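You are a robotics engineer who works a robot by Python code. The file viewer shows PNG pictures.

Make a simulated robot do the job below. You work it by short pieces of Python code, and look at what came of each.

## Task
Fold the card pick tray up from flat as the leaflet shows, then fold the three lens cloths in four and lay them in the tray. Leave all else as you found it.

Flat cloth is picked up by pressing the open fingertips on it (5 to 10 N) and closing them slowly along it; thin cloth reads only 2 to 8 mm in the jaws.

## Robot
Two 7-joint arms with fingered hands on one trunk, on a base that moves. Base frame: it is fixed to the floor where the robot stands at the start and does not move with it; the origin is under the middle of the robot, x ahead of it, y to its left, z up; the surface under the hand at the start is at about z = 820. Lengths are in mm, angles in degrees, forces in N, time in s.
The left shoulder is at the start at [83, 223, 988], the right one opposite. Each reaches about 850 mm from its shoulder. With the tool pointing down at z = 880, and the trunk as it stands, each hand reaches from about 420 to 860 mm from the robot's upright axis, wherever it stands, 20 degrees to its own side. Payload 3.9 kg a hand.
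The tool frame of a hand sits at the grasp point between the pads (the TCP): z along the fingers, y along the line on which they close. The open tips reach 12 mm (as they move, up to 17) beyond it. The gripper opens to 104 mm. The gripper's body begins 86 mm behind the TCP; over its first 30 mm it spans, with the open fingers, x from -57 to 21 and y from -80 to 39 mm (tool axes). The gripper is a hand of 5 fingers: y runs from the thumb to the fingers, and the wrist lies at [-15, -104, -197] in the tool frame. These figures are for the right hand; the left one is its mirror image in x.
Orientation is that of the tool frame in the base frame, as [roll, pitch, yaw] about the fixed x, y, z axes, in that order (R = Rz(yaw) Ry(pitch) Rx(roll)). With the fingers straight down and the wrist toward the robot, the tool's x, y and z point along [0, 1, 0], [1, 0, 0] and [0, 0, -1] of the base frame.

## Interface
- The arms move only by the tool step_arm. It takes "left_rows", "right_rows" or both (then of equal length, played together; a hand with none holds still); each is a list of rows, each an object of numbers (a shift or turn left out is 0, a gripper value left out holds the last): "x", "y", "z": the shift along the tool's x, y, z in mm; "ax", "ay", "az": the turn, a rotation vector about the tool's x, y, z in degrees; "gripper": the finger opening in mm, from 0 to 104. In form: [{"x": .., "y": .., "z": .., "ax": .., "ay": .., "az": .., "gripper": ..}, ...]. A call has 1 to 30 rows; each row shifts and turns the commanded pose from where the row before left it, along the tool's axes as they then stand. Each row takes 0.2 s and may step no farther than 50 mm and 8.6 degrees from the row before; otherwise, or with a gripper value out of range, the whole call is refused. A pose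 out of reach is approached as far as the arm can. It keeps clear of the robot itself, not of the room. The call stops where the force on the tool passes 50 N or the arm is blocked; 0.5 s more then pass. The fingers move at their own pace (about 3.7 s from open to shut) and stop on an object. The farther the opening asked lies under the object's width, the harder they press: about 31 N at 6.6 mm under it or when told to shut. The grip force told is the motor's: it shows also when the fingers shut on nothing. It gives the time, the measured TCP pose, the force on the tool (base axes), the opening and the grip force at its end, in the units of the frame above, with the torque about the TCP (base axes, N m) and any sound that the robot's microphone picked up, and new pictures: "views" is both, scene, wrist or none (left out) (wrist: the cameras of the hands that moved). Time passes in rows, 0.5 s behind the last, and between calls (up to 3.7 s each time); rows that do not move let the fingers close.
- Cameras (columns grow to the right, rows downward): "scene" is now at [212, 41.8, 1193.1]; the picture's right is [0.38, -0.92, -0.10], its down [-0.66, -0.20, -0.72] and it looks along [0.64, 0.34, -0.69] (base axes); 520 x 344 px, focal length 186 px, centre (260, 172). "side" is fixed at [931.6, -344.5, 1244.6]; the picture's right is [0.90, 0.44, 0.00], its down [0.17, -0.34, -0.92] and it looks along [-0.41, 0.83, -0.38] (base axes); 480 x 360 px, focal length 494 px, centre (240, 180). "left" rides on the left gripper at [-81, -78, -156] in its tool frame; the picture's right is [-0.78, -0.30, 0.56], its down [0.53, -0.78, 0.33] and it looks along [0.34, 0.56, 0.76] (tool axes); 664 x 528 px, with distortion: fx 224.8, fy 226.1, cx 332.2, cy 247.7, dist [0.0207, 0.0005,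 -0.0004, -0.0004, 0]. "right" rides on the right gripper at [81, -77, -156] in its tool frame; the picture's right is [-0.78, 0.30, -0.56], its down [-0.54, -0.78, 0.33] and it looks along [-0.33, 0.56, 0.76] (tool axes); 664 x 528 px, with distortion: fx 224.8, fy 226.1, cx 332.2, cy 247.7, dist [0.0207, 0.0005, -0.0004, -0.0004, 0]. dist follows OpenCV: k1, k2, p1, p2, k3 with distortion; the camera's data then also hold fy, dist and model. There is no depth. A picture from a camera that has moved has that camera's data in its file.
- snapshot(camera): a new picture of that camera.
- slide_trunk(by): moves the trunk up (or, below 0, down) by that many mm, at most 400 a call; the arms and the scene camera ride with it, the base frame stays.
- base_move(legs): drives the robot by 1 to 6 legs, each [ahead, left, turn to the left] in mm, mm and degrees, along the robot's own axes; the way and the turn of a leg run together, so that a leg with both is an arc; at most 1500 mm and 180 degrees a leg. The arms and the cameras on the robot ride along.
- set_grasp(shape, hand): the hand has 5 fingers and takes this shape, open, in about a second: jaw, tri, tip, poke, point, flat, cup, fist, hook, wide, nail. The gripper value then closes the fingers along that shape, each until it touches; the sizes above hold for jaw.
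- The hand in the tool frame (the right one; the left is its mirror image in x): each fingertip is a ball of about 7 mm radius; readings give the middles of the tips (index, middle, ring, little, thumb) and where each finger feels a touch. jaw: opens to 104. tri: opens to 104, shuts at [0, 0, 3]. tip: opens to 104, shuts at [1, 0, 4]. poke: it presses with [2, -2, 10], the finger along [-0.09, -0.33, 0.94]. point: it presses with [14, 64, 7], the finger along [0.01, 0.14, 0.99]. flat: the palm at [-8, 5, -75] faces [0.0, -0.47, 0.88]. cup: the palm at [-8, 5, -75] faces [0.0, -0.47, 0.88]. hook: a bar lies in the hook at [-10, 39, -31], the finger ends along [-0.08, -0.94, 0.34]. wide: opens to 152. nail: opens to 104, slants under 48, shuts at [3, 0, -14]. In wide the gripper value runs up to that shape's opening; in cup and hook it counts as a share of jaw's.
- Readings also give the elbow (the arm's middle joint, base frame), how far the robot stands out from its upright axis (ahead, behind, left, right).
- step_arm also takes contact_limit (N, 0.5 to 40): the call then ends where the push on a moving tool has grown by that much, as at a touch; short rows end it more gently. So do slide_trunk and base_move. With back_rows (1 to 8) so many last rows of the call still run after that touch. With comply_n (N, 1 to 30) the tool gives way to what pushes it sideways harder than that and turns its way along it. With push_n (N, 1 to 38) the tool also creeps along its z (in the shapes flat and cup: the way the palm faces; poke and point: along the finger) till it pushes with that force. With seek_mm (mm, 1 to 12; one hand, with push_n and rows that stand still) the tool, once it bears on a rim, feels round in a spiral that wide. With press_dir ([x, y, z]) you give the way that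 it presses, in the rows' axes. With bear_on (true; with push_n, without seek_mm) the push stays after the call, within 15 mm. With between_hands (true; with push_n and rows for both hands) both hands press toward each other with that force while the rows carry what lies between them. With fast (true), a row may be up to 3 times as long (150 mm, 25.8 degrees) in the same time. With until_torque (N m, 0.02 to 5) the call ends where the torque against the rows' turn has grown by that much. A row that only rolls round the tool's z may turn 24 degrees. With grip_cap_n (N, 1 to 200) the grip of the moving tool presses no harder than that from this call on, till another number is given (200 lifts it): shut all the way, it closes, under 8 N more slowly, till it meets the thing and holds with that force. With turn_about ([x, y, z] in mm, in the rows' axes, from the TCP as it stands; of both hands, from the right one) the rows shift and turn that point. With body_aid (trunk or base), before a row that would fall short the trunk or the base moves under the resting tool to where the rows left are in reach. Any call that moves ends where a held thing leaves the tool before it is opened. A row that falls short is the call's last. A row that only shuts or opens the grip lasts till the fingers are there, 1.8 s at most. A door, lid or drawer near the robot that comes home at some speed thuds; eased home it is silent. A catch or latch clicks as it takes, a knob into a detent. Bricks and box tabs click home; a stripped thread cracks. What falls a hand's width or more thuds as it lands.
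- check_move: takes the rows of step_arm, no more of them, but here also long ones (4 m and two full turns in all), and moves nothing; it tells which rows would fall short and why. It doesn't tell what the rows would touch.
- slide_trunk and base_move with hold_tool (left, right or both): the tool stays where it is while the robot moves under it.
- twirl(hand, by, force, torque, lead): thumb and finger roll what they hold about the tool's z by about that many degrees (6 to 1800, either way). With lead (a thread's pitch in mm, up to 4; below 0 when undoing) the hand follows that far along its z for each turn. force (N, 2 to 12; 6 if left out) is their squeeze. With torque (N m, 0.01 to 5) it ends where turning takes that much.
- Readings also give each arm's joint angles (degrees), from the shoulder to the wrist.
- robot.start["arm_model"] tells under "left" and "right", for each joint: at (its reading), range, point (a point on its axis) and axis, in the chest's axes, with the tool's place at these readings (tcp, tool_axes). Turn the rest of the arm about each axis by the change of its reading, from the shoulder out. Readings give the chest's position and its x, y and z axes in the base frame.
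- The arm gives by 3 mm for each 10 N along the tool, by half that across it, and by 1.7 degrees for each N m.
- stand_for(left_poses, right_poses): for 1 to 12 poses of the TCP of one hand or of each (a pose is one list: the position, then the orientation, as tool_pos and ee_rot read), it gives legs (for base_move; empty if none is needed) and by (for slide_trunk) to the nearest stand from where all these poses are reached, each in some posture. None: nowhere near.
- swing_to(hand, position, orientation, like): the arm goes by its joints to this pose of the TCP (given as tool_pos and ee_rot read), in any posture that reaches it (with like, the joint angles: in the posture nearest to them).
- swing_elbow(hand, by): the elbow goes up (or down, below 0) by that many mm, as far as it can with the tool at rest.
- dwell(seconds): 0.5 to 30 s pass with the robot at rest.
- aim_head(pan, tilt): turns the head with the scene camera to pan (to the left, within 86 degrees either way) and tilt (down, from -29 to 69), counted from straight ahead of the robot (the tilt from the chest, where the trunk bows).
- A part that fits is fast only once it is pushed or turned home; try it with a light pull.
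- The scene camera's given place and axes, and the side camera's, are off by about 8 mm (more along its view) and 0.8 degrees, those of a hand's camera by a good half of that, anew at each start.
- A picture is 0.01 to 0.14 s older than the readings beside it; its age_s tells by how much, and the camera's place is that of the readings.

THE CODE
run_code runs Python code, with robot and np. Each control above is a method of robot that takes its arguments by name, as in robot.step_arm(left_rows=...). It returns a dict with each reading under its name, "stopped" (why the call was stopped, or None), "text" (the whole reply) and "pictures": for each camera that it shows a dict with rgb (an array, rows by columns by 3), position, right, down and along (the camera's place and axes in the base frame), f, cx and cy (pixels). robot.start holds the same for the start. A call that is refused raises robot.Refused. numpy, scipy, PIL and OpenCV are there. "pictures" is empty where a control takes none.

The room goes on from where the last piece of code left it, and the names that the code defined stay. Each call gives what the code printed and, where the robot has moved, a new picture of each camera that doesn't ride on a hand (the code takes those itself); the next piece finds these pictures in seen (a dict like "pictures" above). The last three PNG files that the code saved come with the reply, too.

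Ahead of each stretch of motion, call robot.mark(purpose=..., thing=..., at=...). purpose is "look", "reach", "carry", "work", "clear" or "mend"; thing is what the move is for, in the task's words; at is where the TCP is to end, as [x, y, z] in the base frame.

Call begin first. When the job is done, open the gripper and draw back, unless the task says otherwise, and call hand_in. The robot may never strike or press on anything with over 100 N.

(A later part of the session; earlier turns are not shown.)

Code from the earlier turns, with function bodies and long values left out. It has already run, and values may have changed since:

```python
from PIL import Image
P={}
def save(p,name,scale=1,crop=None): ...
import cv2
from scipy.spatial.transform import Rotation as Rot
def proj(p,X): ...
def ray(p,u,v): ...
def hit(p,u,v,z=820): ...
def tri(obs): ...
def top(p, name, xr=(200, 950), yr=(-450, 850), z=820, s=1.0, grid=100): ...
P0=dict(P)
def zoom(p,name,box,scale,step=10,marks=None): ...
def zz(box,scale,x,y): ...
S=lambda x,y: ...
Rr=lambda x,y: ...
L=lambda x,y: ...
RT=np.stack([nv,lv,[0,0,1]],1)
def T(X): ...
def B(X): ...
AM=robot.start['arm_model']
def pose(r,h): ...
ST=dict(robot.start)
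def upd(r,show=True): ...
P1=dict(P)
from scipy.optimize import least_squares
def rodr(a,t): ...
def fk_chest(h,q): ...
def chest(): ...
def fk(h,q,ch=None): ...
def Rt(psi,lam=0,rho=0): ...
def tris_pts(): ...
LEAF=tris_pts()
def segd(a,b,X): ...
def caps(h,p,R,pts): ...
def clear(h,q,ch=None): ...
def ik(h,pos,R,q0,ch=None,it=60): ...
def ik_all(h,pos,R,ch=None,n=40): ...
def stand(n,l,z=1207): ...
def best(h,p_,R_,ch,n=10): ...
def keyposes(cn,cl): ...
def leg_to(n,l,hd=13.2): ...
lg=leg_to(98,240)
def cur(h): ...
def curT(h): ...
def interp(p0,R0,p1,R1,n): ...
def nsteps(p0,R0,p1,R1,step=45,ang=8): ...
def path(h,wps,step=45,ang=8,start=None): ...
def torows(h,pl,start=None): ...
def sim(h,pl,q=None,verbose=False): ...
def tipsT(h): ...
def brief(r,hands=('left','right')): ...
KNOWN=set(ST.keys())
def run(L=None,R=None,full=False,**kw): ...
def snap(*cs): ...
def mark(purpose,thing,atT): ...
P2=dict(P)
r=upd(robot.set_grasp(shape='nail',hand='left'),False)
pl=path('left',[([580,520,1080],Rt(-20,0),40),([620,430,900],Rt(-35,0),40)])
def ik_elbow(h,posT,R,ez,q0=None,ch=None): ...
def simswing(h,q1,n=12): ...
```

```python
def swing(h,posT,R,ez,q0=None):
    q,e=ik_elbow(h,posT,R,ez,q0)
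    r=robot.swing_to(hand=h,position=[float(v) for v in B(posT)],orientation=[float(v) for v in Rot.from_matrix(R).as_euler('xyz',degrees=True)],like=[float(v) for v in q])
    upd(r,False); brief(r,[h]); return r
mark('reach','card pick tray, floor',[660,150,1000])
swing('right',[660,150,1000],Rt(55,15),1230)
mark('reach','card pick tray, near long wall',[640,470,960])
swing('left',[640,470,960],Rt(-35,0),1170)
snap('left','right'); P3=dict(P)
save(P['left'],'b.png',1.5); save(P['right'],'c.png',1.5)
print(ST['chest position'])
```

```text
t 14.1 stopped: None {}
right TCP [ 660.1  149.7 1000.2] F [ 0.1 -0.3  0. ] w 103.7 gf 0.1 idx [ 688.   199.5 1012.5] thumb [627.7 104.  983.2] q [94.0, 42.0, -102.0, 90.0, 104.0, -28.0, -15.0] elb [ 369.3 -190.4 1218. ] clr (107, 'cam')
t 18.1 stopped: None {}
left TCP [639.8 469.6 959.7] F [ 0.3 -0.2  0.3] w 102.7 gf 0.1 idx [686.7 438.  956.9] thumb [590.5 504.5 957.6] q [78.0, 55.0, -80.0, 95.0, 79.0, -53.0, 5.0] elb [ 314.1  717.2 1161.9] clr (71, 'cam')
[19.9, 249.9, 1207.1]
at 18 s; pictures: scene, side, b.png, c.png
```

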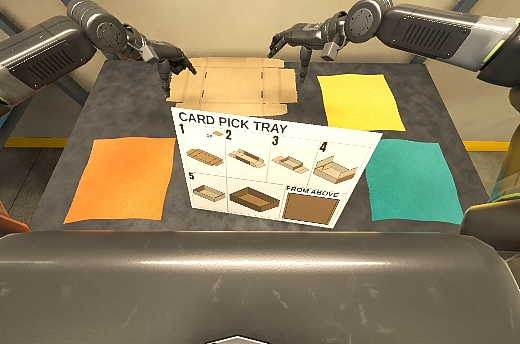

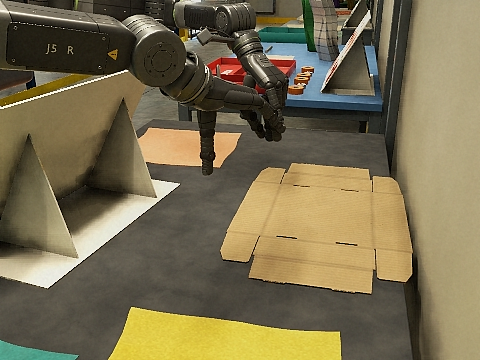

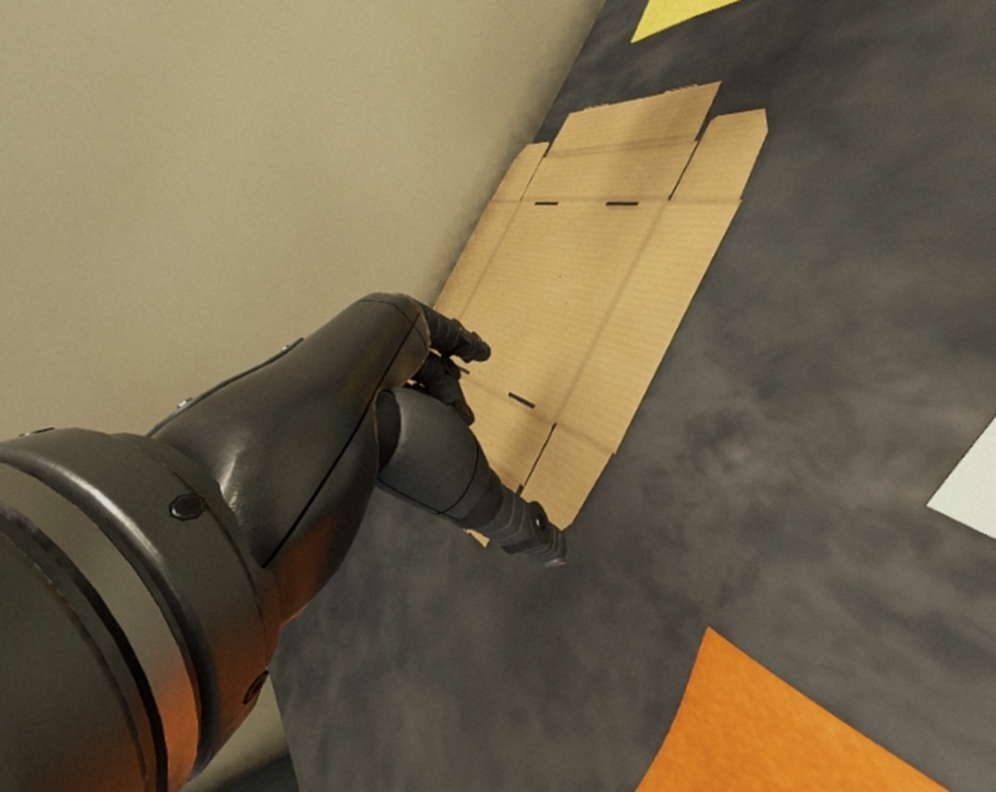

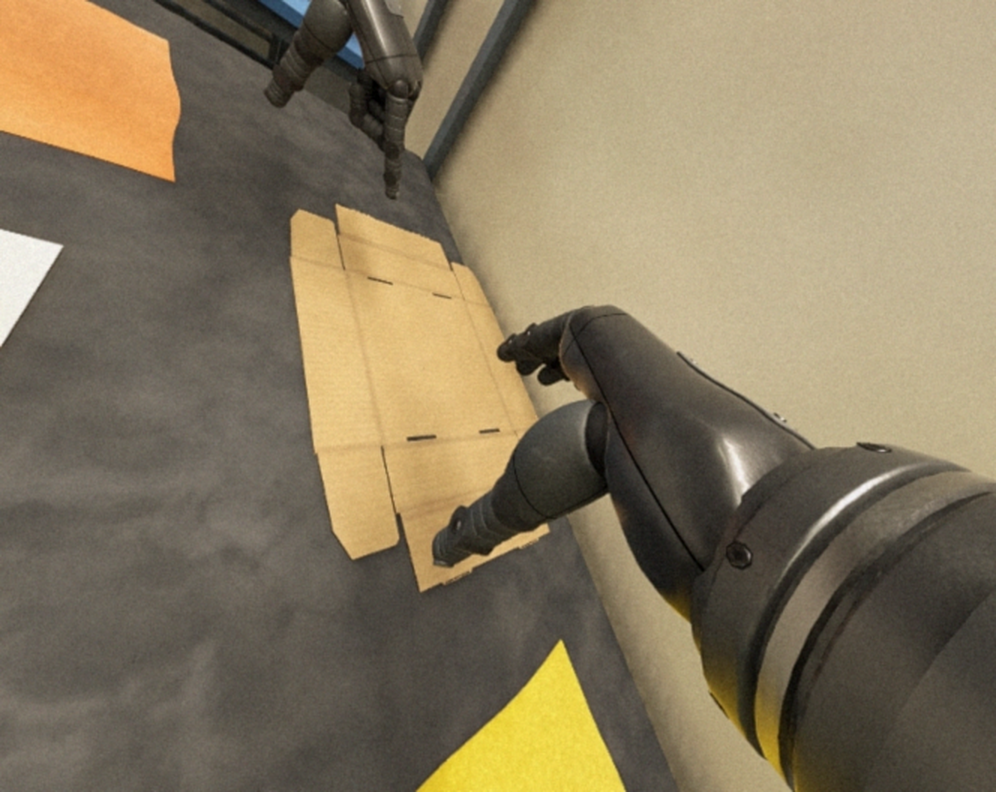

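```python
P3['side']=seen['side']; P3['scene']=seen['scene']
feat={'sNR':[733,216,822],'sFR':[836,216,822],'sNL':[733,446,822],'sFL':[836,446,822],
'eNR':[695,78,822],'eFR':[877,79,822],'eNL':[694,584,822],'eFL':[876,584,822],
'y1':[553,-27,821],'y2':[834,-13,821],'o2':[531,521,821],'bBL':[473,400,823],'bBR':[417,-15,823],'TL':[430,420,1086],'TR':[374,0,1086]}
def detect(p,k,X):
    u,v=proj(p,B(X))[0]; H,W=p['rgb'].shape[:2]
    if not(12<u<W-12 and 12<v<H-12): return None
    g=p['rgb'].astype(np.float32); g=g[...,0]*0.6+g[...,1]*0.4
    if k[0]=='s':
        e=proj(p,[B(np.array(X)+[a,b,0]) for a in(-30,30) for b in(-17,17)])[[0,1,3,2]]
        m=np.zeros((H,W),np.uint8); cv2.fillPoly(m,[np.round(e).astype(np.int32)],1); m=m>0
        bg=np.median(g[m]); 
        if bg<150: return None
        w=np.clip(bg-g-28,0,None)*m
        if w.sum()<80 or (w>0).sum()>0.3*m.sum(): return None
        yy,xx=np.mgrid[:H,:W]; return (w*xx).sum()/w.sum(),(w*yy).sum()/w.sum()
    x0,y0=int(u)-9,int(v)-9; sub=cv2.GaussianBlur(g,(0,0),0.8)
    hr=cv2.cornerMinEigenVal(sub,5)[y0:y0+19,x0:x0+19]; j,i=np.unravel_index(hr.argmax(),hr.shape)
    c=cv2.cornerSubPix(g,np.array([[[x0+i,y0+j]]],np.float32),(4,4),(-1,-1),(3,40,0.01))[0,0]
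    return float(c[0]),float(c[1])
views=[(c,S_[c]) for S_ in(P0,P1,P2,P3) for c in('left','right')]+[('side',P1['side']),('side',P2['side']),('scene',P2['scene'])]
OBS=[]
for vi,(c,p) in enumerate(views):
    for k,X in feat.items():
        d=detect(p,k,X)
        if d: OBS.append((vi,k,d))
def corr(p,d):
    Rc=np.stack([p['right'],p['down'],p['along']],1); R2=Rc@Rot.from_rotvec(np.radians(d[3:6])).as_matrix()
    q=dict(p); q['position']=p['position']+Rc@d[:3]; q['right'],q['down'],q['along']=R2.T; return q
cams=['left','right','side','scene']; keys=list(feat)
def unpack(x): return {c:x[6*i:6*i+6] for i,c in enumerate(cams)},{k:x[24+3*i:27+3*i] for i,k in enumerate(keys)}
def res(x,O):
    D,Fx=unpack(x); V=[corr(p,D[c]) for c,p in views]
    r=[(proj(V[vi],B(Fx[k]))[0]-d)/0.5 for vi,k,d in O]
    pr=[D[c]/np.array([3,3,4,.35,.35,.35])/(1 if c in('left','right') else 1.8) for c in cams]
    zs=np.array([Fx[k][2] for k in keys[:8]])
    return np.concatenate(r+pr+[(zs-zs.mean())/0.4,[(zs.mean()-822.5)/3]]+[(Fx[k]-feat[k])/50 for k in keys])
x0=np.r_[np.zeros(24),np.array([feat[k] for k in keys],float).ravel()]
O=OBS
for thr in(4,2,1.5):
    s=least_squares(res,x0,args=(O,),loss='cauchy',f_scale=2); x0=s.x
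    e=np.linalg.norm(res(x0,OBS)[:2*len(OBS)].reshape(-1,2),axis=1)*0.5
    O=[o for o,ee in zip(OBS,e) if ee<thr]
print(len(OBS),len(O),np.sqrt((e[e<1.5]**2).mean()))
CAL,FX=unpack(x0)
for c in cams: print(c,np.round(CAL[c],2))
for k in keys: print(k,np.round(FX[k],1),sum(o[1]==k for o in O))
```

```text
131 102 0.29013684305264825
left [-1.43  3.18  5.25 -0.15  0.07  0.44]
right [ 5.51  1.38 -1.93 -0.1  -0.03  0.22]
side [-2.67 -2.98  5.1  -0.02  0.16 -0.06]
scene [ -5.78   6.3  -13.74  -0.27   1.27   0.06]
sNR [732.6 217.1 821.6] 11
sFR [835.3 217.3 821.6] 11
sNL [731.2 450.9 821.6] 7
sFL [835.  451.1 821.6] 6
eNR [694.   79.7 821.5] 11
eFR [874.8  80.  821.6] 9
eNL [693.3 588.  821.7] 4
eFL [875.1 588.1 821.7] 4
y1 [550.9 -25.6 820.3] 6
y2 [834.3 -13.3 820.9] 10
o2 [528.6 521.9 820.4] 6
bBL [472.  400.7 821.9] 6
bBR [413.2 -15.2 821.7] 5
TL [ 425.6  420.1 1084.7] 3
TR [ 373.9  -10.7 1080. ] 3
at 18 s; pictures: none, as the robot has not moved
```

```python
def snap(*cs):
    for c in cs:
        P[c]=corr(robot.snapshot(camera=c)['pictures'][c],CAL[c])
LEAF=np.r_[LEAF,[B([374,-10,1082])]]
pl=path('left',[([632,425,870],Rt(-30,0),46,6)]); sim('left',pl)
mark('reach','card pick tray, near long wall',[632,425,870])
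run(L=pl+[(pl[-1][0],pl[-1][1],46)]*4)
print(ST['left_fingertips'])
snap('left','right','side')
tp=[B(t) for t in tipsT('left')]
zoom(P['left'],'a.png',(290,210,420,360),6,marks=proj(P['left'],tp))
c=proj(P['right'],B(curT('left')))[0].astype(int); zoom(P['right'],'b.png',(c[0]-50,c[1]-60,c[0]+50,c[1]+30),9,marks=proj(P['right'],tp))
c=proj(P['side'],B(curT('left')))[0].astype(int); zoom(P['side'],'c.png',(c[0]-50,c[1]-60,c[0]+50,c[1]+30),9,marks=proj(P['side'],tp))
```

```text
left n 6 worst (52, 'cam') end (62, 'cam') q [ 69.  49. -84.  95.  61. -46.  23.] elbow [ 330.2  693.1 1122.9] err 0.0 margin 49
t 20.3 stopped: None {'left_mean force': [0.28, 0.09, 0.46], 'right_mean force': [0.14, -0.09, 0.38]}
left TCP [632.4 425.1 870.2] F [0.4 0.  0.6] w 43.9 gf 0.0 idx [658.  409.2 884.1] thumb [605.7 438.6 884.6] q [68.0, 49.0, -82.0, 95.0, 60.0, -46.0, 23.0] elb [ 328.2  694.4 1118. ] clr (62, 'cam')
{'left_mean force': [0.28, 0.09, 0.46], 'right_mean force': [0.14, -0.09, 0.38], "left joints allow a turn about the tool's z of": [120.0, -190.0]}
[[-1.0, 30.2, -13.7], [9.2, -3.6, -46.9], [24.9, -7.1, -54.4], [37.8, -8.0, -61.1], [-1.7, -29.8, -14.6]]
at 20 s; pictures: scene, side, a.png, b.png, c.png
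```

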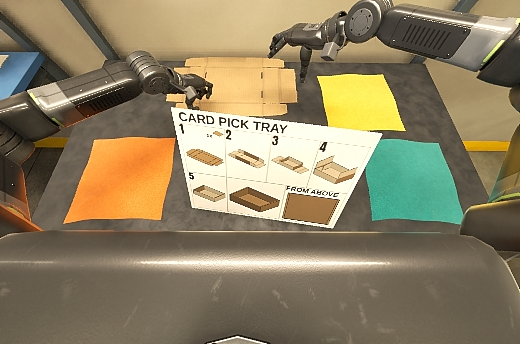

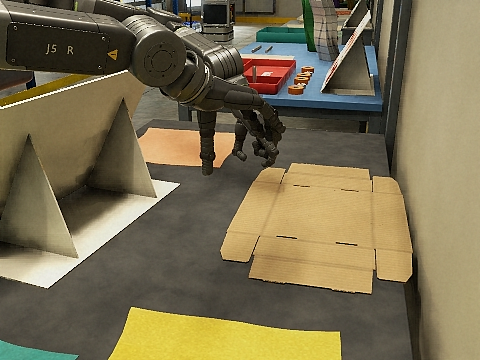

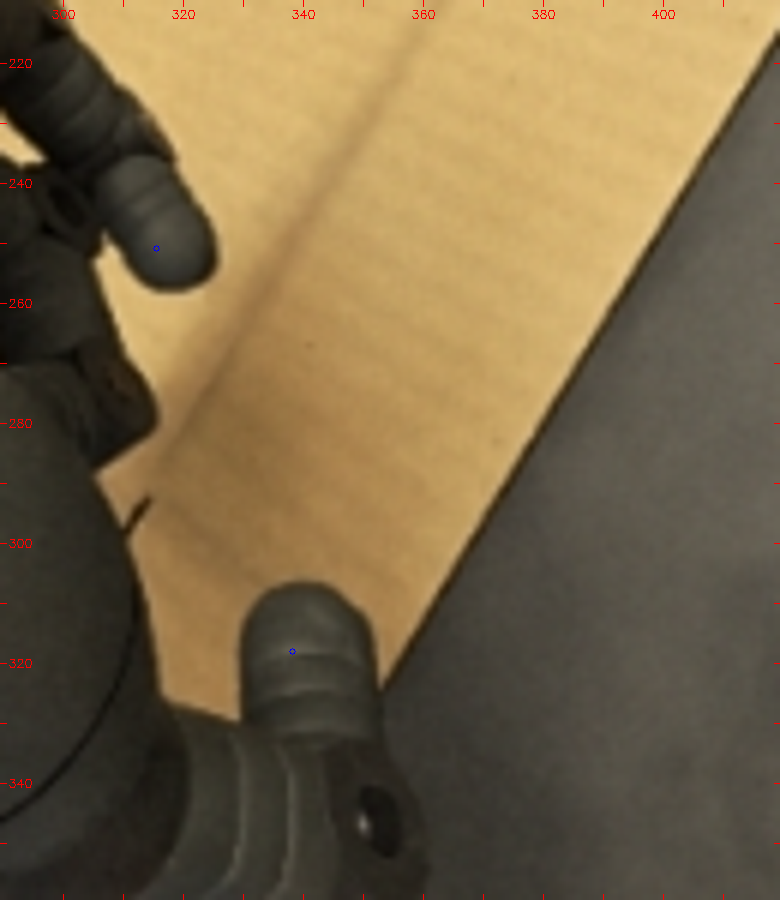

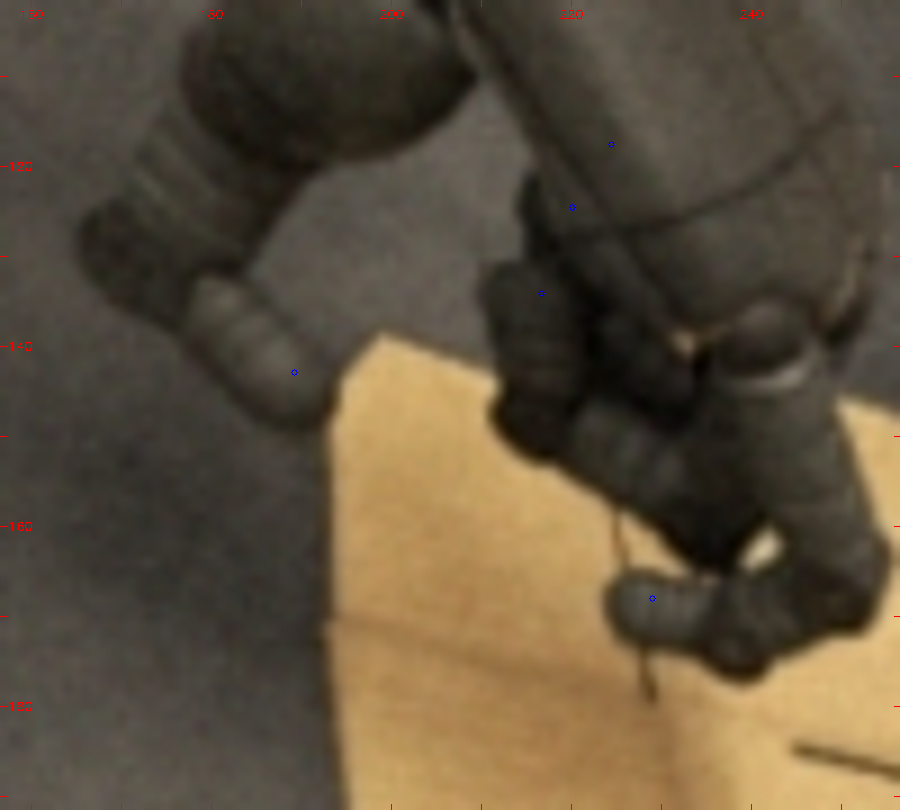

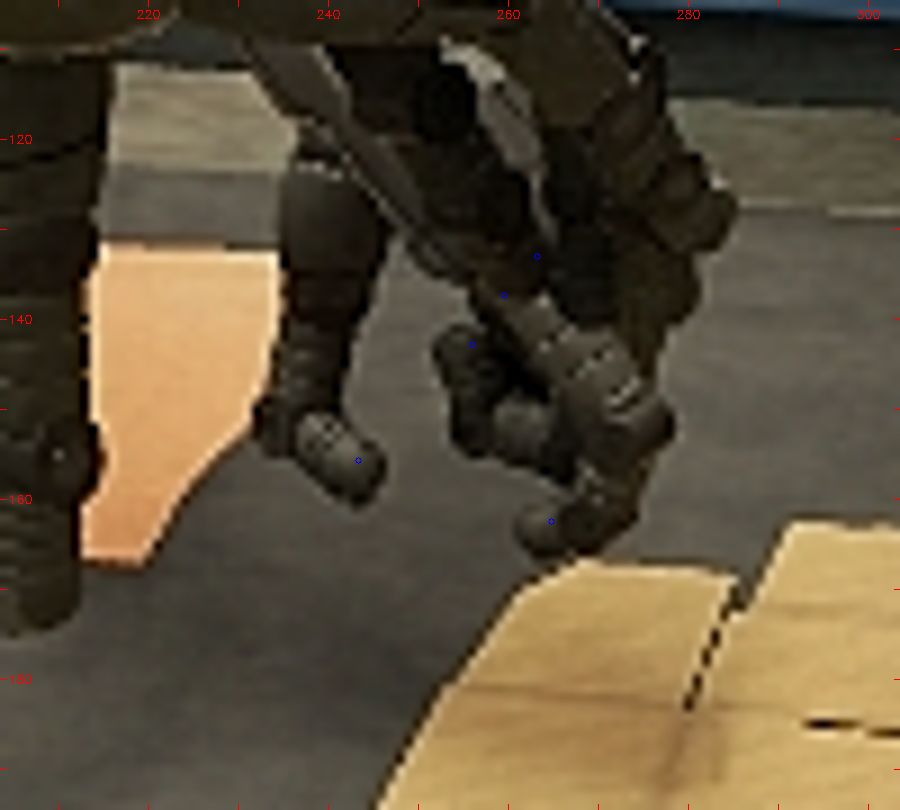

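```python
def tcp_for(tipT,R,off): return T(B(tipT)-R@np.array(off,float))
for psi,lam,rho in [(75,0,-25),(75,0,-15),(60,0,-20),(45,0,-10),(45,0,0),(60,-3,-10),(90,0,-25)]:
    R_=Rt(psi,lam,rho); tp=tcp_for([748,245,829],R_,[6,58,2.8])
    pl=path('right',[(tp+[0,0,60],R_),(tp,R_)])
    print(psi,lam,rho,'TCP',tp,'thumb',T(B(tp)+R_@[0,-58.5,2]),'mid',T(B(tp)+R_@[-11,58.6,4.4]),'cam',T(B(tp)+R_@[81,-77,-156]))
    sim('right',pl)
```

```text
75 0 -25 TCP [737.1 187.9 834.1] thumb [722.8 131.2 832.3] mid [763.7 241.4 834.8] cam [582.6 149.6 941.3]
right n 7 worst (24, 'upper') end (24, 'upper') q [  80.   18. -107.   60.   95.  -23.  -44.] elbow [ 424.6  -72.  1137.7] err 0.1 margin 40
75 0 -15 TCP [737.9 187.7 833.3] thumb [723.3 131.1 831.4] mid [764.4 241.3 831.9] cam [603.4 144.  963. ]
right n 6 worst (3, 'upper') end (3, 'upper') q [ 76.  15. -97.  48. 110. -37. -60.] elbow [ 425.7  -51.  1121.5] err 0.1 margin 38
60 0 -20 TCP [723.1 192.4 833.7] thumb [694.4 141.4 831.8] mid [762.7 237.2 833.3] cam [572.5 190.5 952.6]
right n 6 worst (43, 'upper') end (43, 'upper') q [  86.   16. -119.   65.   75.  -22.    1.] elbow [ 433.2  -59.1 1169.1] err 0.0 margin 28
45 0 -10 TCP [710.8 200.2 832.8] thumb [669.7 158.6 830.8] mid [760.4 233.4 830.4] cam [580.8 221.3 972.4]
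right n 5 worst (45, 'upper') end (45, 'upper') q [  88.   14. -120.   66.   75.  -26.   21.] elbow [ 435.7  -50.6 1176. ] err 0.0 margin 27
45 0 0 TCP [711.2 199.7 831.8] thumb [669.8 158.3 829.8] mid [760.4 233.4 827.4] cam [599.5 202.5 987.8]
right n 5 worst (30, 'upper') end (30, 'upper') q [  83.   16. -112.   59.   98.  -29.   -4.] elbow [ 430.9  -59.2 1153. ] err 0.1 margin 35
60 -3 -10 TCP [723.8 192.3 835.8] thumb [694.8 141.4 836.9] mid [763.  237.1 830.3] cam [596.5 185.5 979.2]
right n 5 worst (24, 'upper') end (24, 'upper') q [  82.   14. -108.   54.  100.  -33.  -27.] elbow [ 432.4  -49.  1149.1] err 0.2 margin 37
90 0 -25 TCP [752.3 187.  834.1] thumb [753.1 128.5 832.3] mid [764.1 245.6 834.8] cam [613.  110.  941.3]
right n 8 worst (-11, 'upper') end (-11, 'upper') q [ 73.  14. -89.  44. 113. -40. -87.] elbow [ 421.   -48.7 1104.3] err 0.2 margin 37
at 20 s; pictures: none, as the robot has not moved
```

```python
def topT(p,name,nr,lr,z=821.6,s=3.0,grid=20,pts=None):
    H=int((nr[1]-nr[0])*s); W=int((lr[1]-lr[0])*s)
    N,Lg=np.meshgrid(nr[1]-np.arange(H)/s,lr[1]-np.arange(W)/s,indexing='ij')
    uv=proj(p,np.stack([N.ravel(),Lg.ravel(),np.full(N.size,z)],-1)@RT.T).astype(np.float32)
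    im=np.ascontiguousarray(cv2.remap(p['rgb'],uv[:,0].reshape(H,W),uv[:,1].reshape(H,W),cv2.INTER_CUBIC)); raw=im.copy()
    ov=im.copy()
    ns=range(int(np.ceil(nr[0]/grid))*grid,int(nr[1])+1,grid); ls=range(int(np.ceil(lr[0]/grid))*grid,int(lr[1])+1,grid)
    for x in ns: r=int(round((nr[1]-x)*s)); cv2.line(ov,(0,r),(W,r),(0,255,255),1)
    for y in ls: c=int(round((lr[1]-y)*s)); cv2.line(ov,(c,0),(c,H),(0,255,255),1)
    im=cv2.addWeighted(ov,0.22,im,0.78,0)
    for x in ns: r=int(round((nr[1]-x)*s)); cv2.putText(im,str(x),(2,r-2),0,0.4,(255,0,0),1)
    for y in ls: c=int(round((lr[1]-y)*s)); cv2.putText(im,str(y),(c+2,12),0,0.4,(255,0,0),1)
    if pts is not None:
        for q in pts: cv2.circle(im,(int((lr[1]-q[1])*s),int((nr[1]-q[0])*s)),4,(0,0,255),1)
    if name: Image.fromarray(im).save(name)
    return raw
topT(corr(P3['right'],CAL['right']),'a.png',(600,960),(60,600),s=2.4)
topT(P['left'],'b.png',(600,960),(60,600),s=2.4)
RH=Rt(-75,0,18); tH=tcp_for([745,385,830],RH,[-0.4,59,1.7]); print(tH)
plL=path('left',[(tH+[0,0,25],RH,104,8)]); sim('left',plL)
RW=Rt(25,8); tW=tcp_for([608,265,845],RW,[1.7,-29.8,-14.6]); print(tW)
plR=path('right',[([635,230,900],Rt(35,10),46),(tW,RW,46)]); sim('right',plR,verbose=True)
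```

```text
[729.6 442.  831.7]
left n 8 worst (68, 'cam') end (132, 'fore') q [ 69.  35. -77.  59. 100. -47. -70.] elbow [ 376.   630.9 1105.4] err 0.2 margin 57
[637.3 276.8 834.7]
[652.1 176.3 966.7] [  98.   37. -113.   95.   80.  -21.   19.] (82, 'cam') [ 386.2 -169.9 1232.5] 0.1
[643.6 203.1 933.3] [  92.   33. -109.   96.   54.  -29.   45.] (63, 'cam') [ 399.2 -151.1 1202.2] 0.0
[635. 230. 900.] [  85.   28. -105.   96.   41.  -39.   59.] (50, 'fore') [ 410.2 -125.3 1167.6] 0.0
[636.2 253.4 867.4] [  80.   23. -103.   91.   35.  -44.   66.] (33, 'fore') [ 417.7  -95.2 1139.7] 0.1
[637.3 276.8 834.7] [  75.   17. -103.   85.   30.  -48.   72.] (3, 'upper') [ 421.1  -61.4 1113.6] 0.1
right n 5 worst (3, 'upper') end (3, 'upper') q [  75.   17. -103.   85.   30.  -48.   72.] elbow [ 421.1  -61.4 1113.6] err 0.1 margin 40
at 20 s; pictures: a.png, b.png
```

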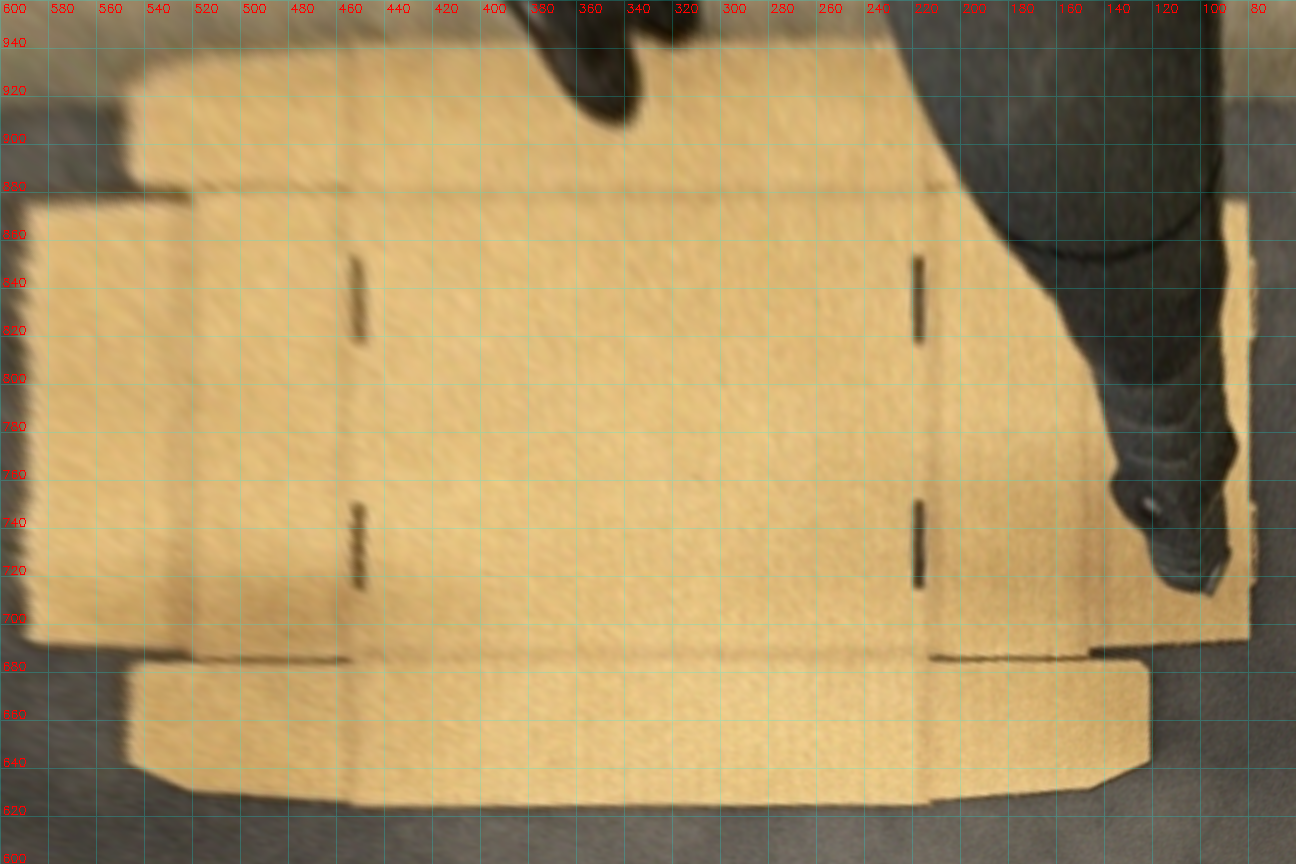

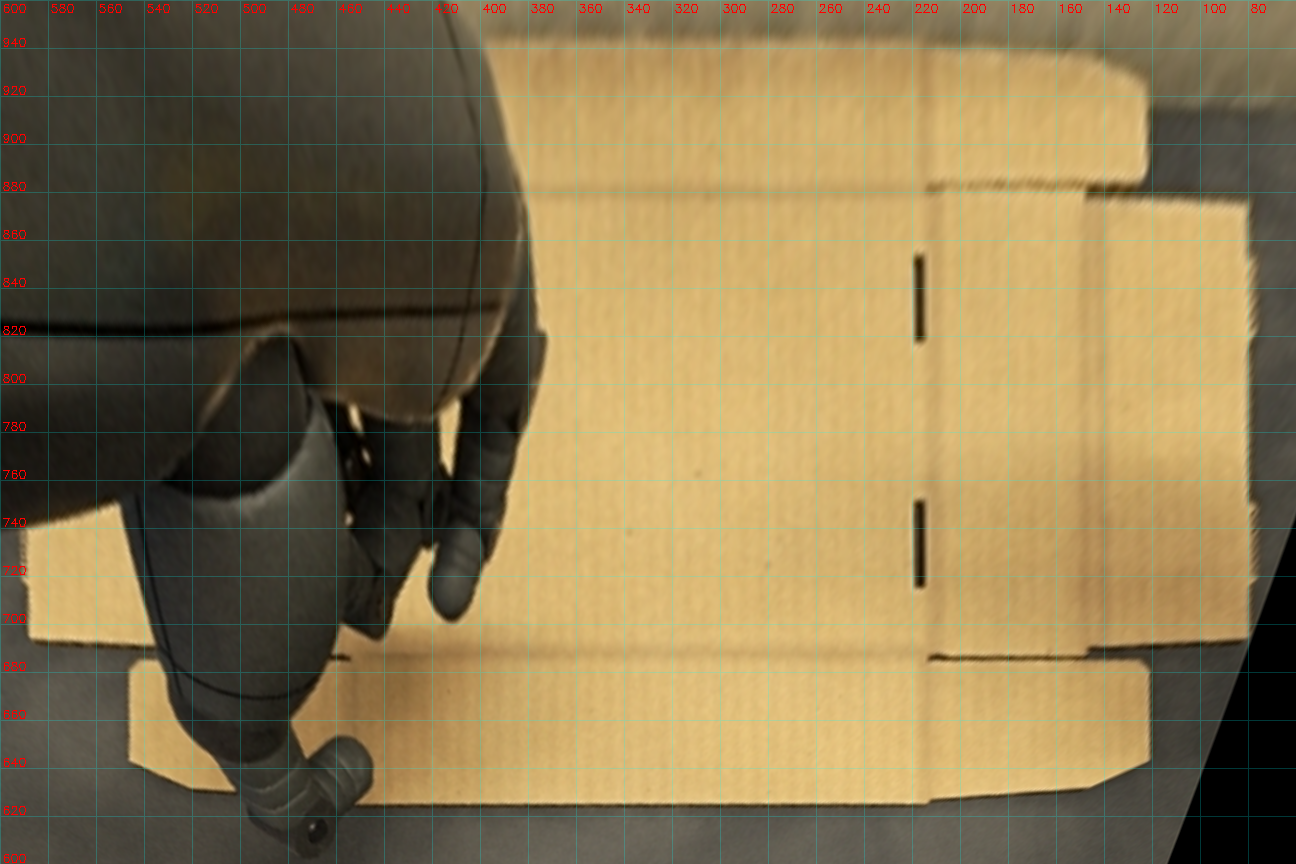

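```python
for psi,l_ in [(25,265),(35,235),(45,235)]:
    RW=Rt(psi,8)
    for nm,tip in (('start',[610,l_,828]),('end',[675,l_,865])):
        tW=tcp_for(tip,RW,[1.7,-29.8,-14.6]); out=[]
        for ez in(1140,1170,1200,1230):
            q,e=ik_elbow('right',tW,RW,ez,[85,28,-110,90,50,-35,50]); out.append((ez,clear('right',q),np.round(q).astype(int).tolist()))
        print(psi,l_,nm,tW); [print('    ',o) for o in out]
# true arm sizes from the side picture
snap('side','scene'); 
p,R,pts,_=fk('right',ST['right_joint angles'])
zoom(P['side'],'a.png',(0,0,260,170),5,marks=proj(P['side'],pts))
zoom(P['scene'],'b.png',(260,0,520,170),5,marks=proj(P['scene'],pts))
print([round(float((x-P['side']['position'])@P['side']['along'])/494.5,2) for x in pts],[round(float((x-P['scene']['position'])@P['scene']['along'])/186.2,2) for x in pts])
```

```text
25 265 start [639.3 276.8 817.7]
     (1140, (15, 'upper'), [81, 13, -114, 82, 30, -42, 82])
     (1170, (35, 'upper'), [87, 10, -124, 82, 31, -38, 92])
     (1200, (49, 'fore'), [92, 5, -133, 82, 30, -34, 103])
     (1230, (50, 'fore'), [98, -1, -144, 82, 27, -30, 118])
25 265 end [704.3 276.8 854.7]
     (1140, (11, 'upper'), [80, 11, -105, 69, 45, -38, 61])
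     (1170, (34, 'upper'), [86, 8, -116, 69, 48, -33, 69])
     (1200, (57, 'upper'), [92, 5, -128, 69, 50, -28, 79])
     (1230, (81, 'upper'), [98, -1, -140, 69, 49, -21, 92])
35 235 start [636.8 251.7 817.7]
     (1140, (29, 'upper'), [80, 19, -113, 84, 34, -32, 68])
     (1170, (44, 'upper'), [87, 16, -123, 84, 31, -28, 80])
     (1200, (56, 'fore'), [92, 12, -133, 84, 25, -25, 96])
     (1230, (60, 'fore'), [98, 5, -144, 84, 14, -21, 118])
35 235 end [701.8 251.7 854.7]
     (1140, (21, 'upper'), [80, 16, -104, 70, 56, -31, 42])
     (1170, (40, 'upper'), [86, 14, -116, 70, 58, -25, 50])
     (1200, (59, 'upper'), [92, 11, -127, 70, 58, -19, 60])
     (1230, (81, 'upper'), [98, 5, -140, 70, 50, -12, 80])
45 235 start [633.5 256.1 817.7]
     (1140, (31, 'upper'), [80, 20, -113, 82, 46, -24, 50])
     (1170, (45, 'upper'), [87, 17, -123, 82, 40, -19, 64])
     (1200, (61, 'fore'), [92, 12, -134, 82, 26, -15, 87])
     (1230, (67, 'fore'), [98, 6, -145, 82, -2, -13, 126])
45 235 end [698.5 256.1 854.7]
     (1140, (21, 'upper'), [80, 16, -104, 67, 74, -26, 16])
     (1170, (40, 'upper'), [86, 14, -116, 67, 81, -19, 20])
     (1200, (59, 'upper'), [92, 10, -128, 67, 89, -12, 23])
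     (1230, (81, 'upper'), [98, 5, -142, 67, 117, -3, 7])
[1.47, 1.34, 1.19, 0.85, 0.93, 1.18, 1.26] [0.87, 0.88, 1.02, 1.38, 1.62, 2.06, 2.27]
at 20 s; pictures: a.png, b.png
```

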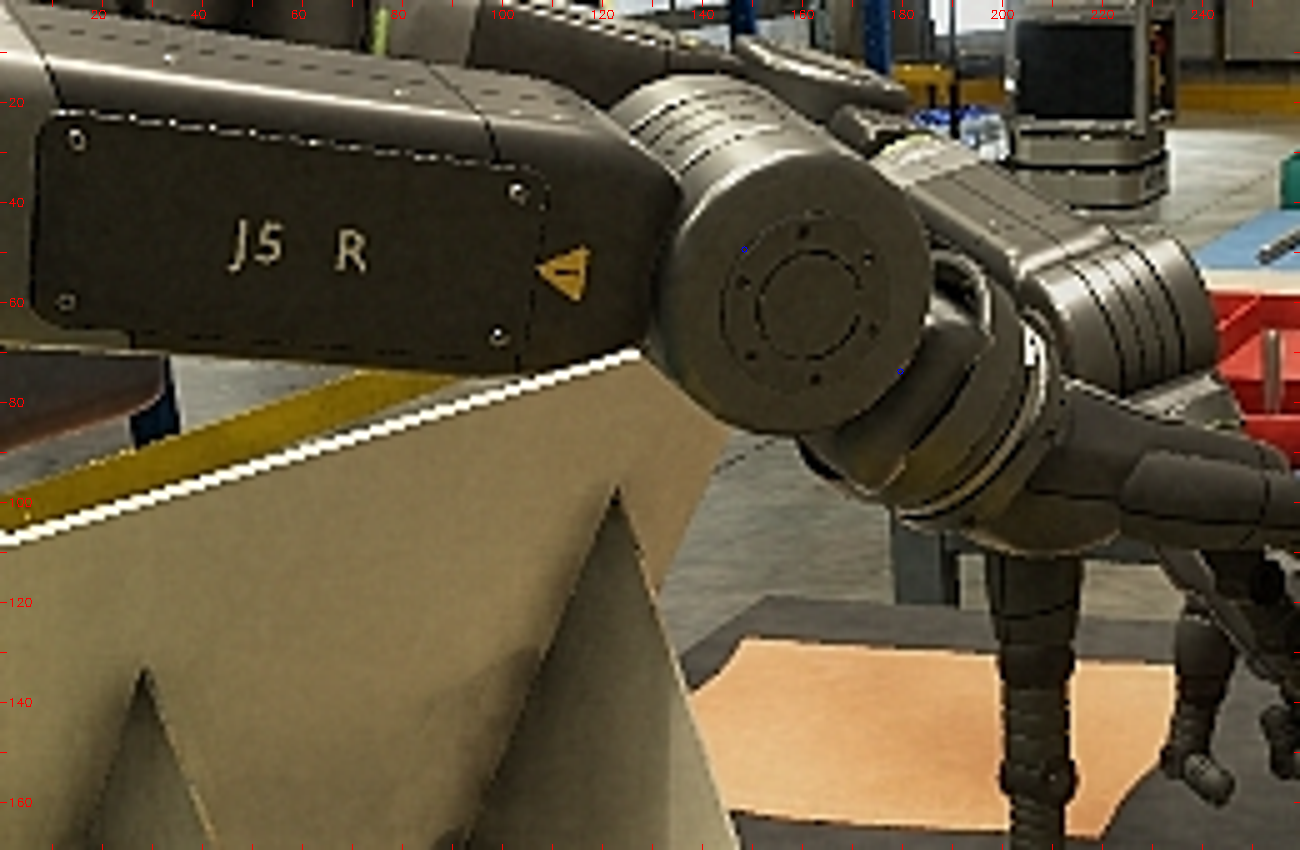

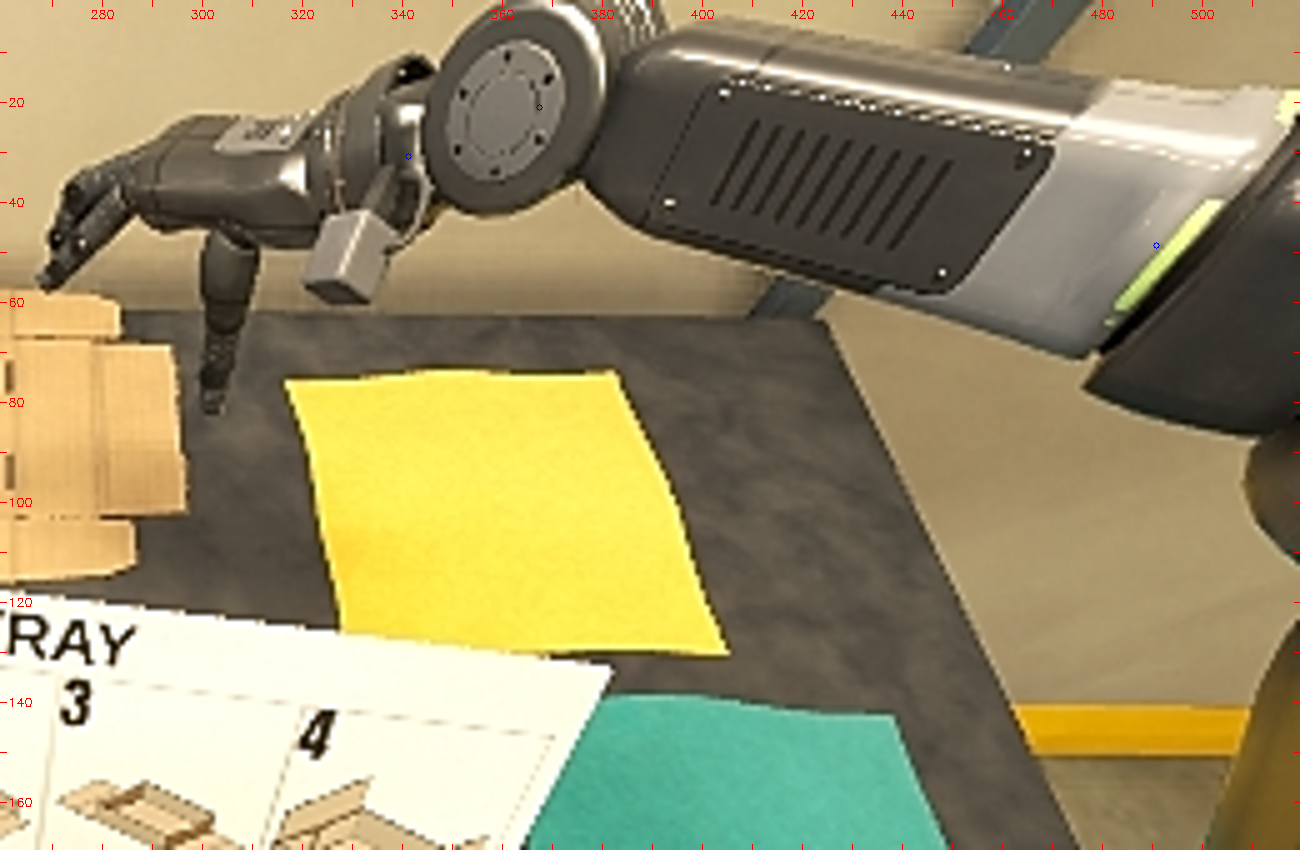

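```python
RH=Rt(-75,0,18); tH=tcp_for([748,375,830],RH,[-0.4,59,1.7])
plL=path('left',[(tH+[0,0,10],RH,104,9)]); sim('left',plL)
mark('reach','card pick tray, floor',tH)
run(L=plL)
def down_in(h): return [float(v) for v in cur(h)[1].T@np.array([0,0,-1.])]
def still(h,n,g=None): p,R=cur(h); return [(p,R,g)]*n
mark('work','card pick tray, hold the floor down',tH)
run(L=still('left',7),push_n=9,press_dir=down_in('left'),bear_on=True)
print(tipsT('left'))
RW=Rt(30,8); tW=tcp_for([607,245,875],RW,[1.7,-29.8,-14.6])
mark('reach','card pick tray, near long wall',tW)
upd(robot.set_grasp(shape='nail',hand='right'),False)
q,e=ik_elbow('right',tW,RW,1225,[85,28,-110,90,50,-35,50]); print(np.round(q)); simswing('right',q,6)
```

```text
left n 9 worst (68, 'cam') end (123, 'fore') q [ 68.  33. -77.  57. 100. -45. -71.] elbow [ 380.   619.8 1097.9] err 0.2 margin 55
t 22.6 stopped: None {}
left TCP [732.2 432.1 841.6] F [-0.1 -0.6 -0.5] w 97.0 gf 0.1 idx [747.7 375.8 839.8] thumb [717.4 489.8 839.4] q [68.0, 32.0, -77.0, 57.0, 99.0, -46.0, -70.0] elb [ 378.8  620.9 1097. ] clr (123, 'fore')
{"left joints allow a turn about the tool's z of": [30.0, -20.0]}
t 24.2 stopped: None {'left_mean force': [-1.32, -0.07, 4.36], 'left_touch': [[-2.7, 62.9, 7.3], None, None, None, [-2.2, -61.3, 6.9]], 'right_mean force': [0.32, -0.05, 0.09]}
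left TCP [732.3 431.2 830.8] F [-3.1  0.3  9.5] w 97.0 gf 0.1 idx [748.9 374.4 829.3] thumb [716.4 489.  829.1] q [66.0, 31.0, -76.0, 54.0, 100.0, -45.0, -72.0] elb [ 379.4  614.6 1090. ] clr (120, 'fore')
{'left_mean force': [-1.32, -0.07, 4.36], 'left_still pressing with': 9, 'left_touch': [[-2.7, 62.9, 7.3], None, None, None, [-2.2, -61.3, 6.9]], 'right_mean force': [0.32, -0.05, 0.09], "left joints allow a turn about the tool's z of": [30.0, -20.0]}
[[748.9 374.4 829.3]
 [725.9 433.3 878.2]
 [737.1 440.  890.2]
 [746.8 443.6 900.5]
 [716.4 489.  829.1]]
[  96.   13. -129.   89.   35.  -33.   91.]
0.0 [ 659.2  147.2 1001.2] wrist [ 584.1   13.5 1164. ] elb [ 369.1 -193.6 1216.2] (107, 'cam')
0.17 [651.4 165.6 966.4] wrist [ 581.2   48.  1143.2] elb [ 385.6 -171.2 1217.5] (97, 'cam')
0.33 [645.6 182.2 936.5] wrist [ 575.    80.3 1122.6] elb [ 400.1 -147.6 1218.9] (87, 'cam')
0.5 [641.9 198.6 911.6] wrist [ 566.3  110.  1102.5] elb [ 412.5 -123.  1220.4] (80, 'cam')
0.67 [639.7 216.2 891.6] wrist [ 555.4  136.7 1082.8] elb [ 422.7  -97.5 1221.9] (76, 'cam')
0.83 [638.  236.1 876.1] wrist [ 542.9  160.4 1063.7] elb [ 430.7  -71.4 1223.5] (73, 'fore')
1.0 [635.2 259.3 864.7] wrist [ 529.4  181.  1045.5] elb [ 436.5  -44.8 1225. ] (62, 'fore')
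at 25 s; pictures: scene, side
```

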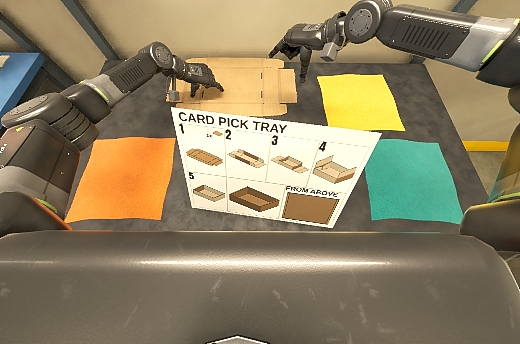

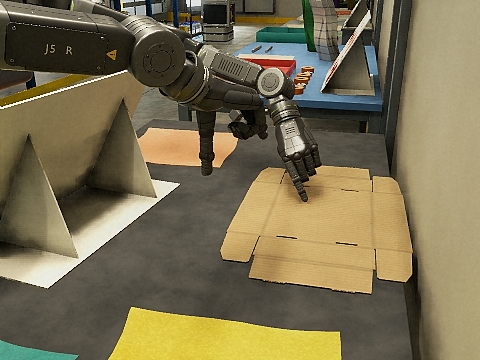

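```python
swing('right',tW,RW,1225,[85,28,-110,90,50,-35,50])
t2=tcp_for([607,245,838],RW,[1.7,-29.8,-14.6])
pl=path('right',[(t2,RW,46,9)]); sim('right',pl)
run(R=pl)
print(ST['right_fingertips'])
pl=path('right',[(t2+[0,0,-14],RW,None,7)])
run(R=pl,contact_limit=2)
print(tipsT('right'),ST['left_wrist_force'])
snap('left','right')
zoom(P['right'],'a.png',(240,200,400,380),5,marks=proj(P['right'],[B(t) for t in tipsT('right')]))
c=proj(P['left'],B(curT('right')))[0].astype(int); zoom(P['left'],'b.png',(c[0]-60,c[1]-60,c[0]+60,c[1]+50),8,marks=proj(P['left'],[B(t) for t in tipsT('right')]))
```

```text
t 29.8 stopped: None {'left_touch': [[-4.1, 57.3, 9.4], None, None, None, [-4.6, -63.3, 8.7]]}
right TCP [635.6 258.8 864.5] F [ 0.1 -0.1  0.1] w 104.0 gf 0.0 idx [686.  287.3 871.1] thumb [583.8 229.3 854.4] q [95.0, 15.0, -126.0, 90.0, 35.0, -34.0, 88.0] elb [ 435.4  -52.8 1217. ] clr (60, 'fore')
right n 9 worst (49, 'fore') end (49, 'fore') q [  90.   14. -126.   86.   30.  -33.   89.] elbow [ 436.2  -48.7 1186. ] err 0.0 margin 21
t 32.2 stopped: None {'left_touch': [[-4.3, 58.1, 10.4], None, None, None, [-4.8, -62.6, 7.6]]}
right TCP [634.8 259.4 828.7] F [ 0.1 -0.   0.2] w 44.2 gf 0.1 idx [657.9 273.7 847.2] thumb [606.4 244.3 838.3] q [90.0, 14.0, -126.0, 86.0, 30.0, -33.0, 90.0] elb [ 435.6  -47.7 1188. ] clr (49, 'fore')
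{'left_still pressing with': 9, 'left_touch': [[-4.3, 58.1, 10.4], None, None, None, [-4.8, -62.6, 7.6]], "right joints allow a turn about the tool's z of": [130.0, -100.0]}
[[0.8, 29.5, -14.5], [-8.3, -3.6, -46.4], [-25.0, -7.4, -54.7], [-36.7, -7.7, -60.9], [1.1, -30.5, -14.0]]
t 34.1 stopped: stopped in row 7 (right hand): the force on the tool changed by as much as was asked; the commanded pose now lies on the row's line, as far along as the tool got {'left_touch': [[-2.7, 57.0, 9.8], None, None, None, [-5.0, -63.2, 8.3]]}
right TCP [634.9 259.7 817.7] F [-0.1 -0.3  0.5] w 44.2 gf 0.1 idx [658.  274.  836.2] thumb [606.5 244.6 827.3] q [88.0, 14.0, -125.0, 85.0, 28.0, -33.0, 90.0] elb [ 434.9  -46.5 1177. ] clr (45, 'upper')
{'left_still pressing with': 9, 'left_touch': [[-2.7, 57.0, 9.8], None, None, None, [-5.0, -63.2, 8.3]], "right joints allow a turn about the tool's z of": [120.0, -100.0], 'stopped in row 7 (right hand)': "the force on the tool changed by as much as was asked; the commanded pose now lies on the row's line, as far along as the tool got"}
[[658.  274.  836.2]
 [630.3 247.4 863.1]
 [634.4 230.5 870.8]
 [639.2 219.8 876.9]
 [606.5 244.6 827.3]] [0.2, -1.4, 9.4]
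at 34 s; pictures: scene, side, a.png, b.png
```

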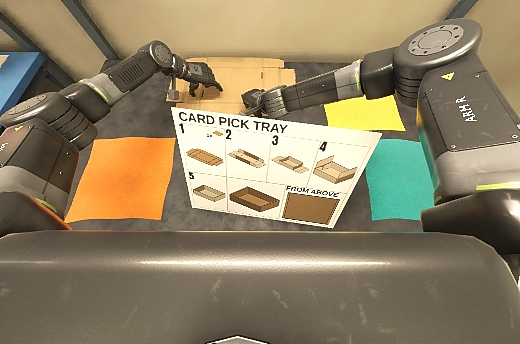

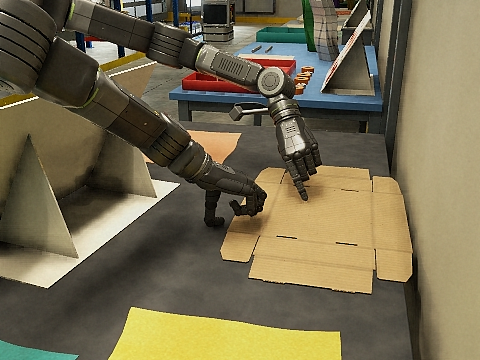

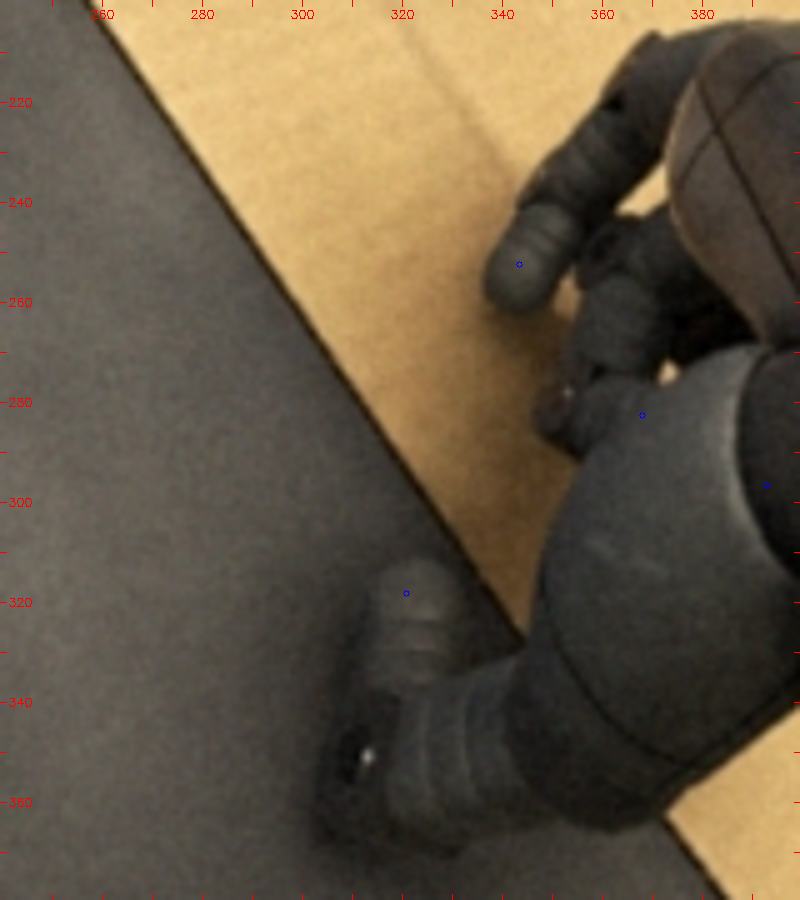

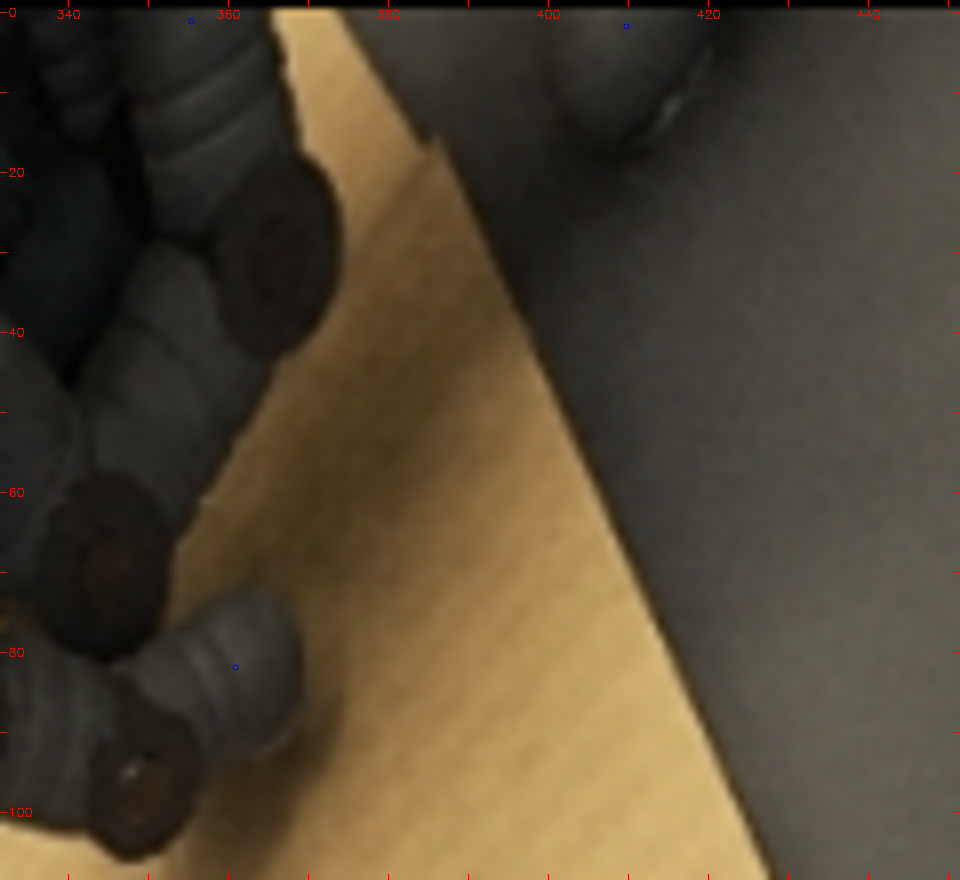

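```python
snap('side')
tp=[B(t) for t in tipsT('right')]
c=proj(P['side'],tp[4])[0].astype(int)
def zoomb(p,name,box,scale,gain=2.2,marks=None):
    q=dict(p); q['rgb']=(255*(p['rgb']/255.)**(1/gain)).astype(np.uint8); zoom(q,name,box,scale,marks=marks)
zoomb(P['side'],'a.png',(c[0]-25,c[1]-35,c[0]+55,c[1]+20),14,1.7,marks=proj(P['side'],tp))
zoomb(P3['right'],'b.png',(275,325,335,390),14,1.5)
zoomb(P['left'],'c.png',(385,0,435,35),18,1.5)
```

```text
at 36 s; pictures: a.png, b.png, c.png
```

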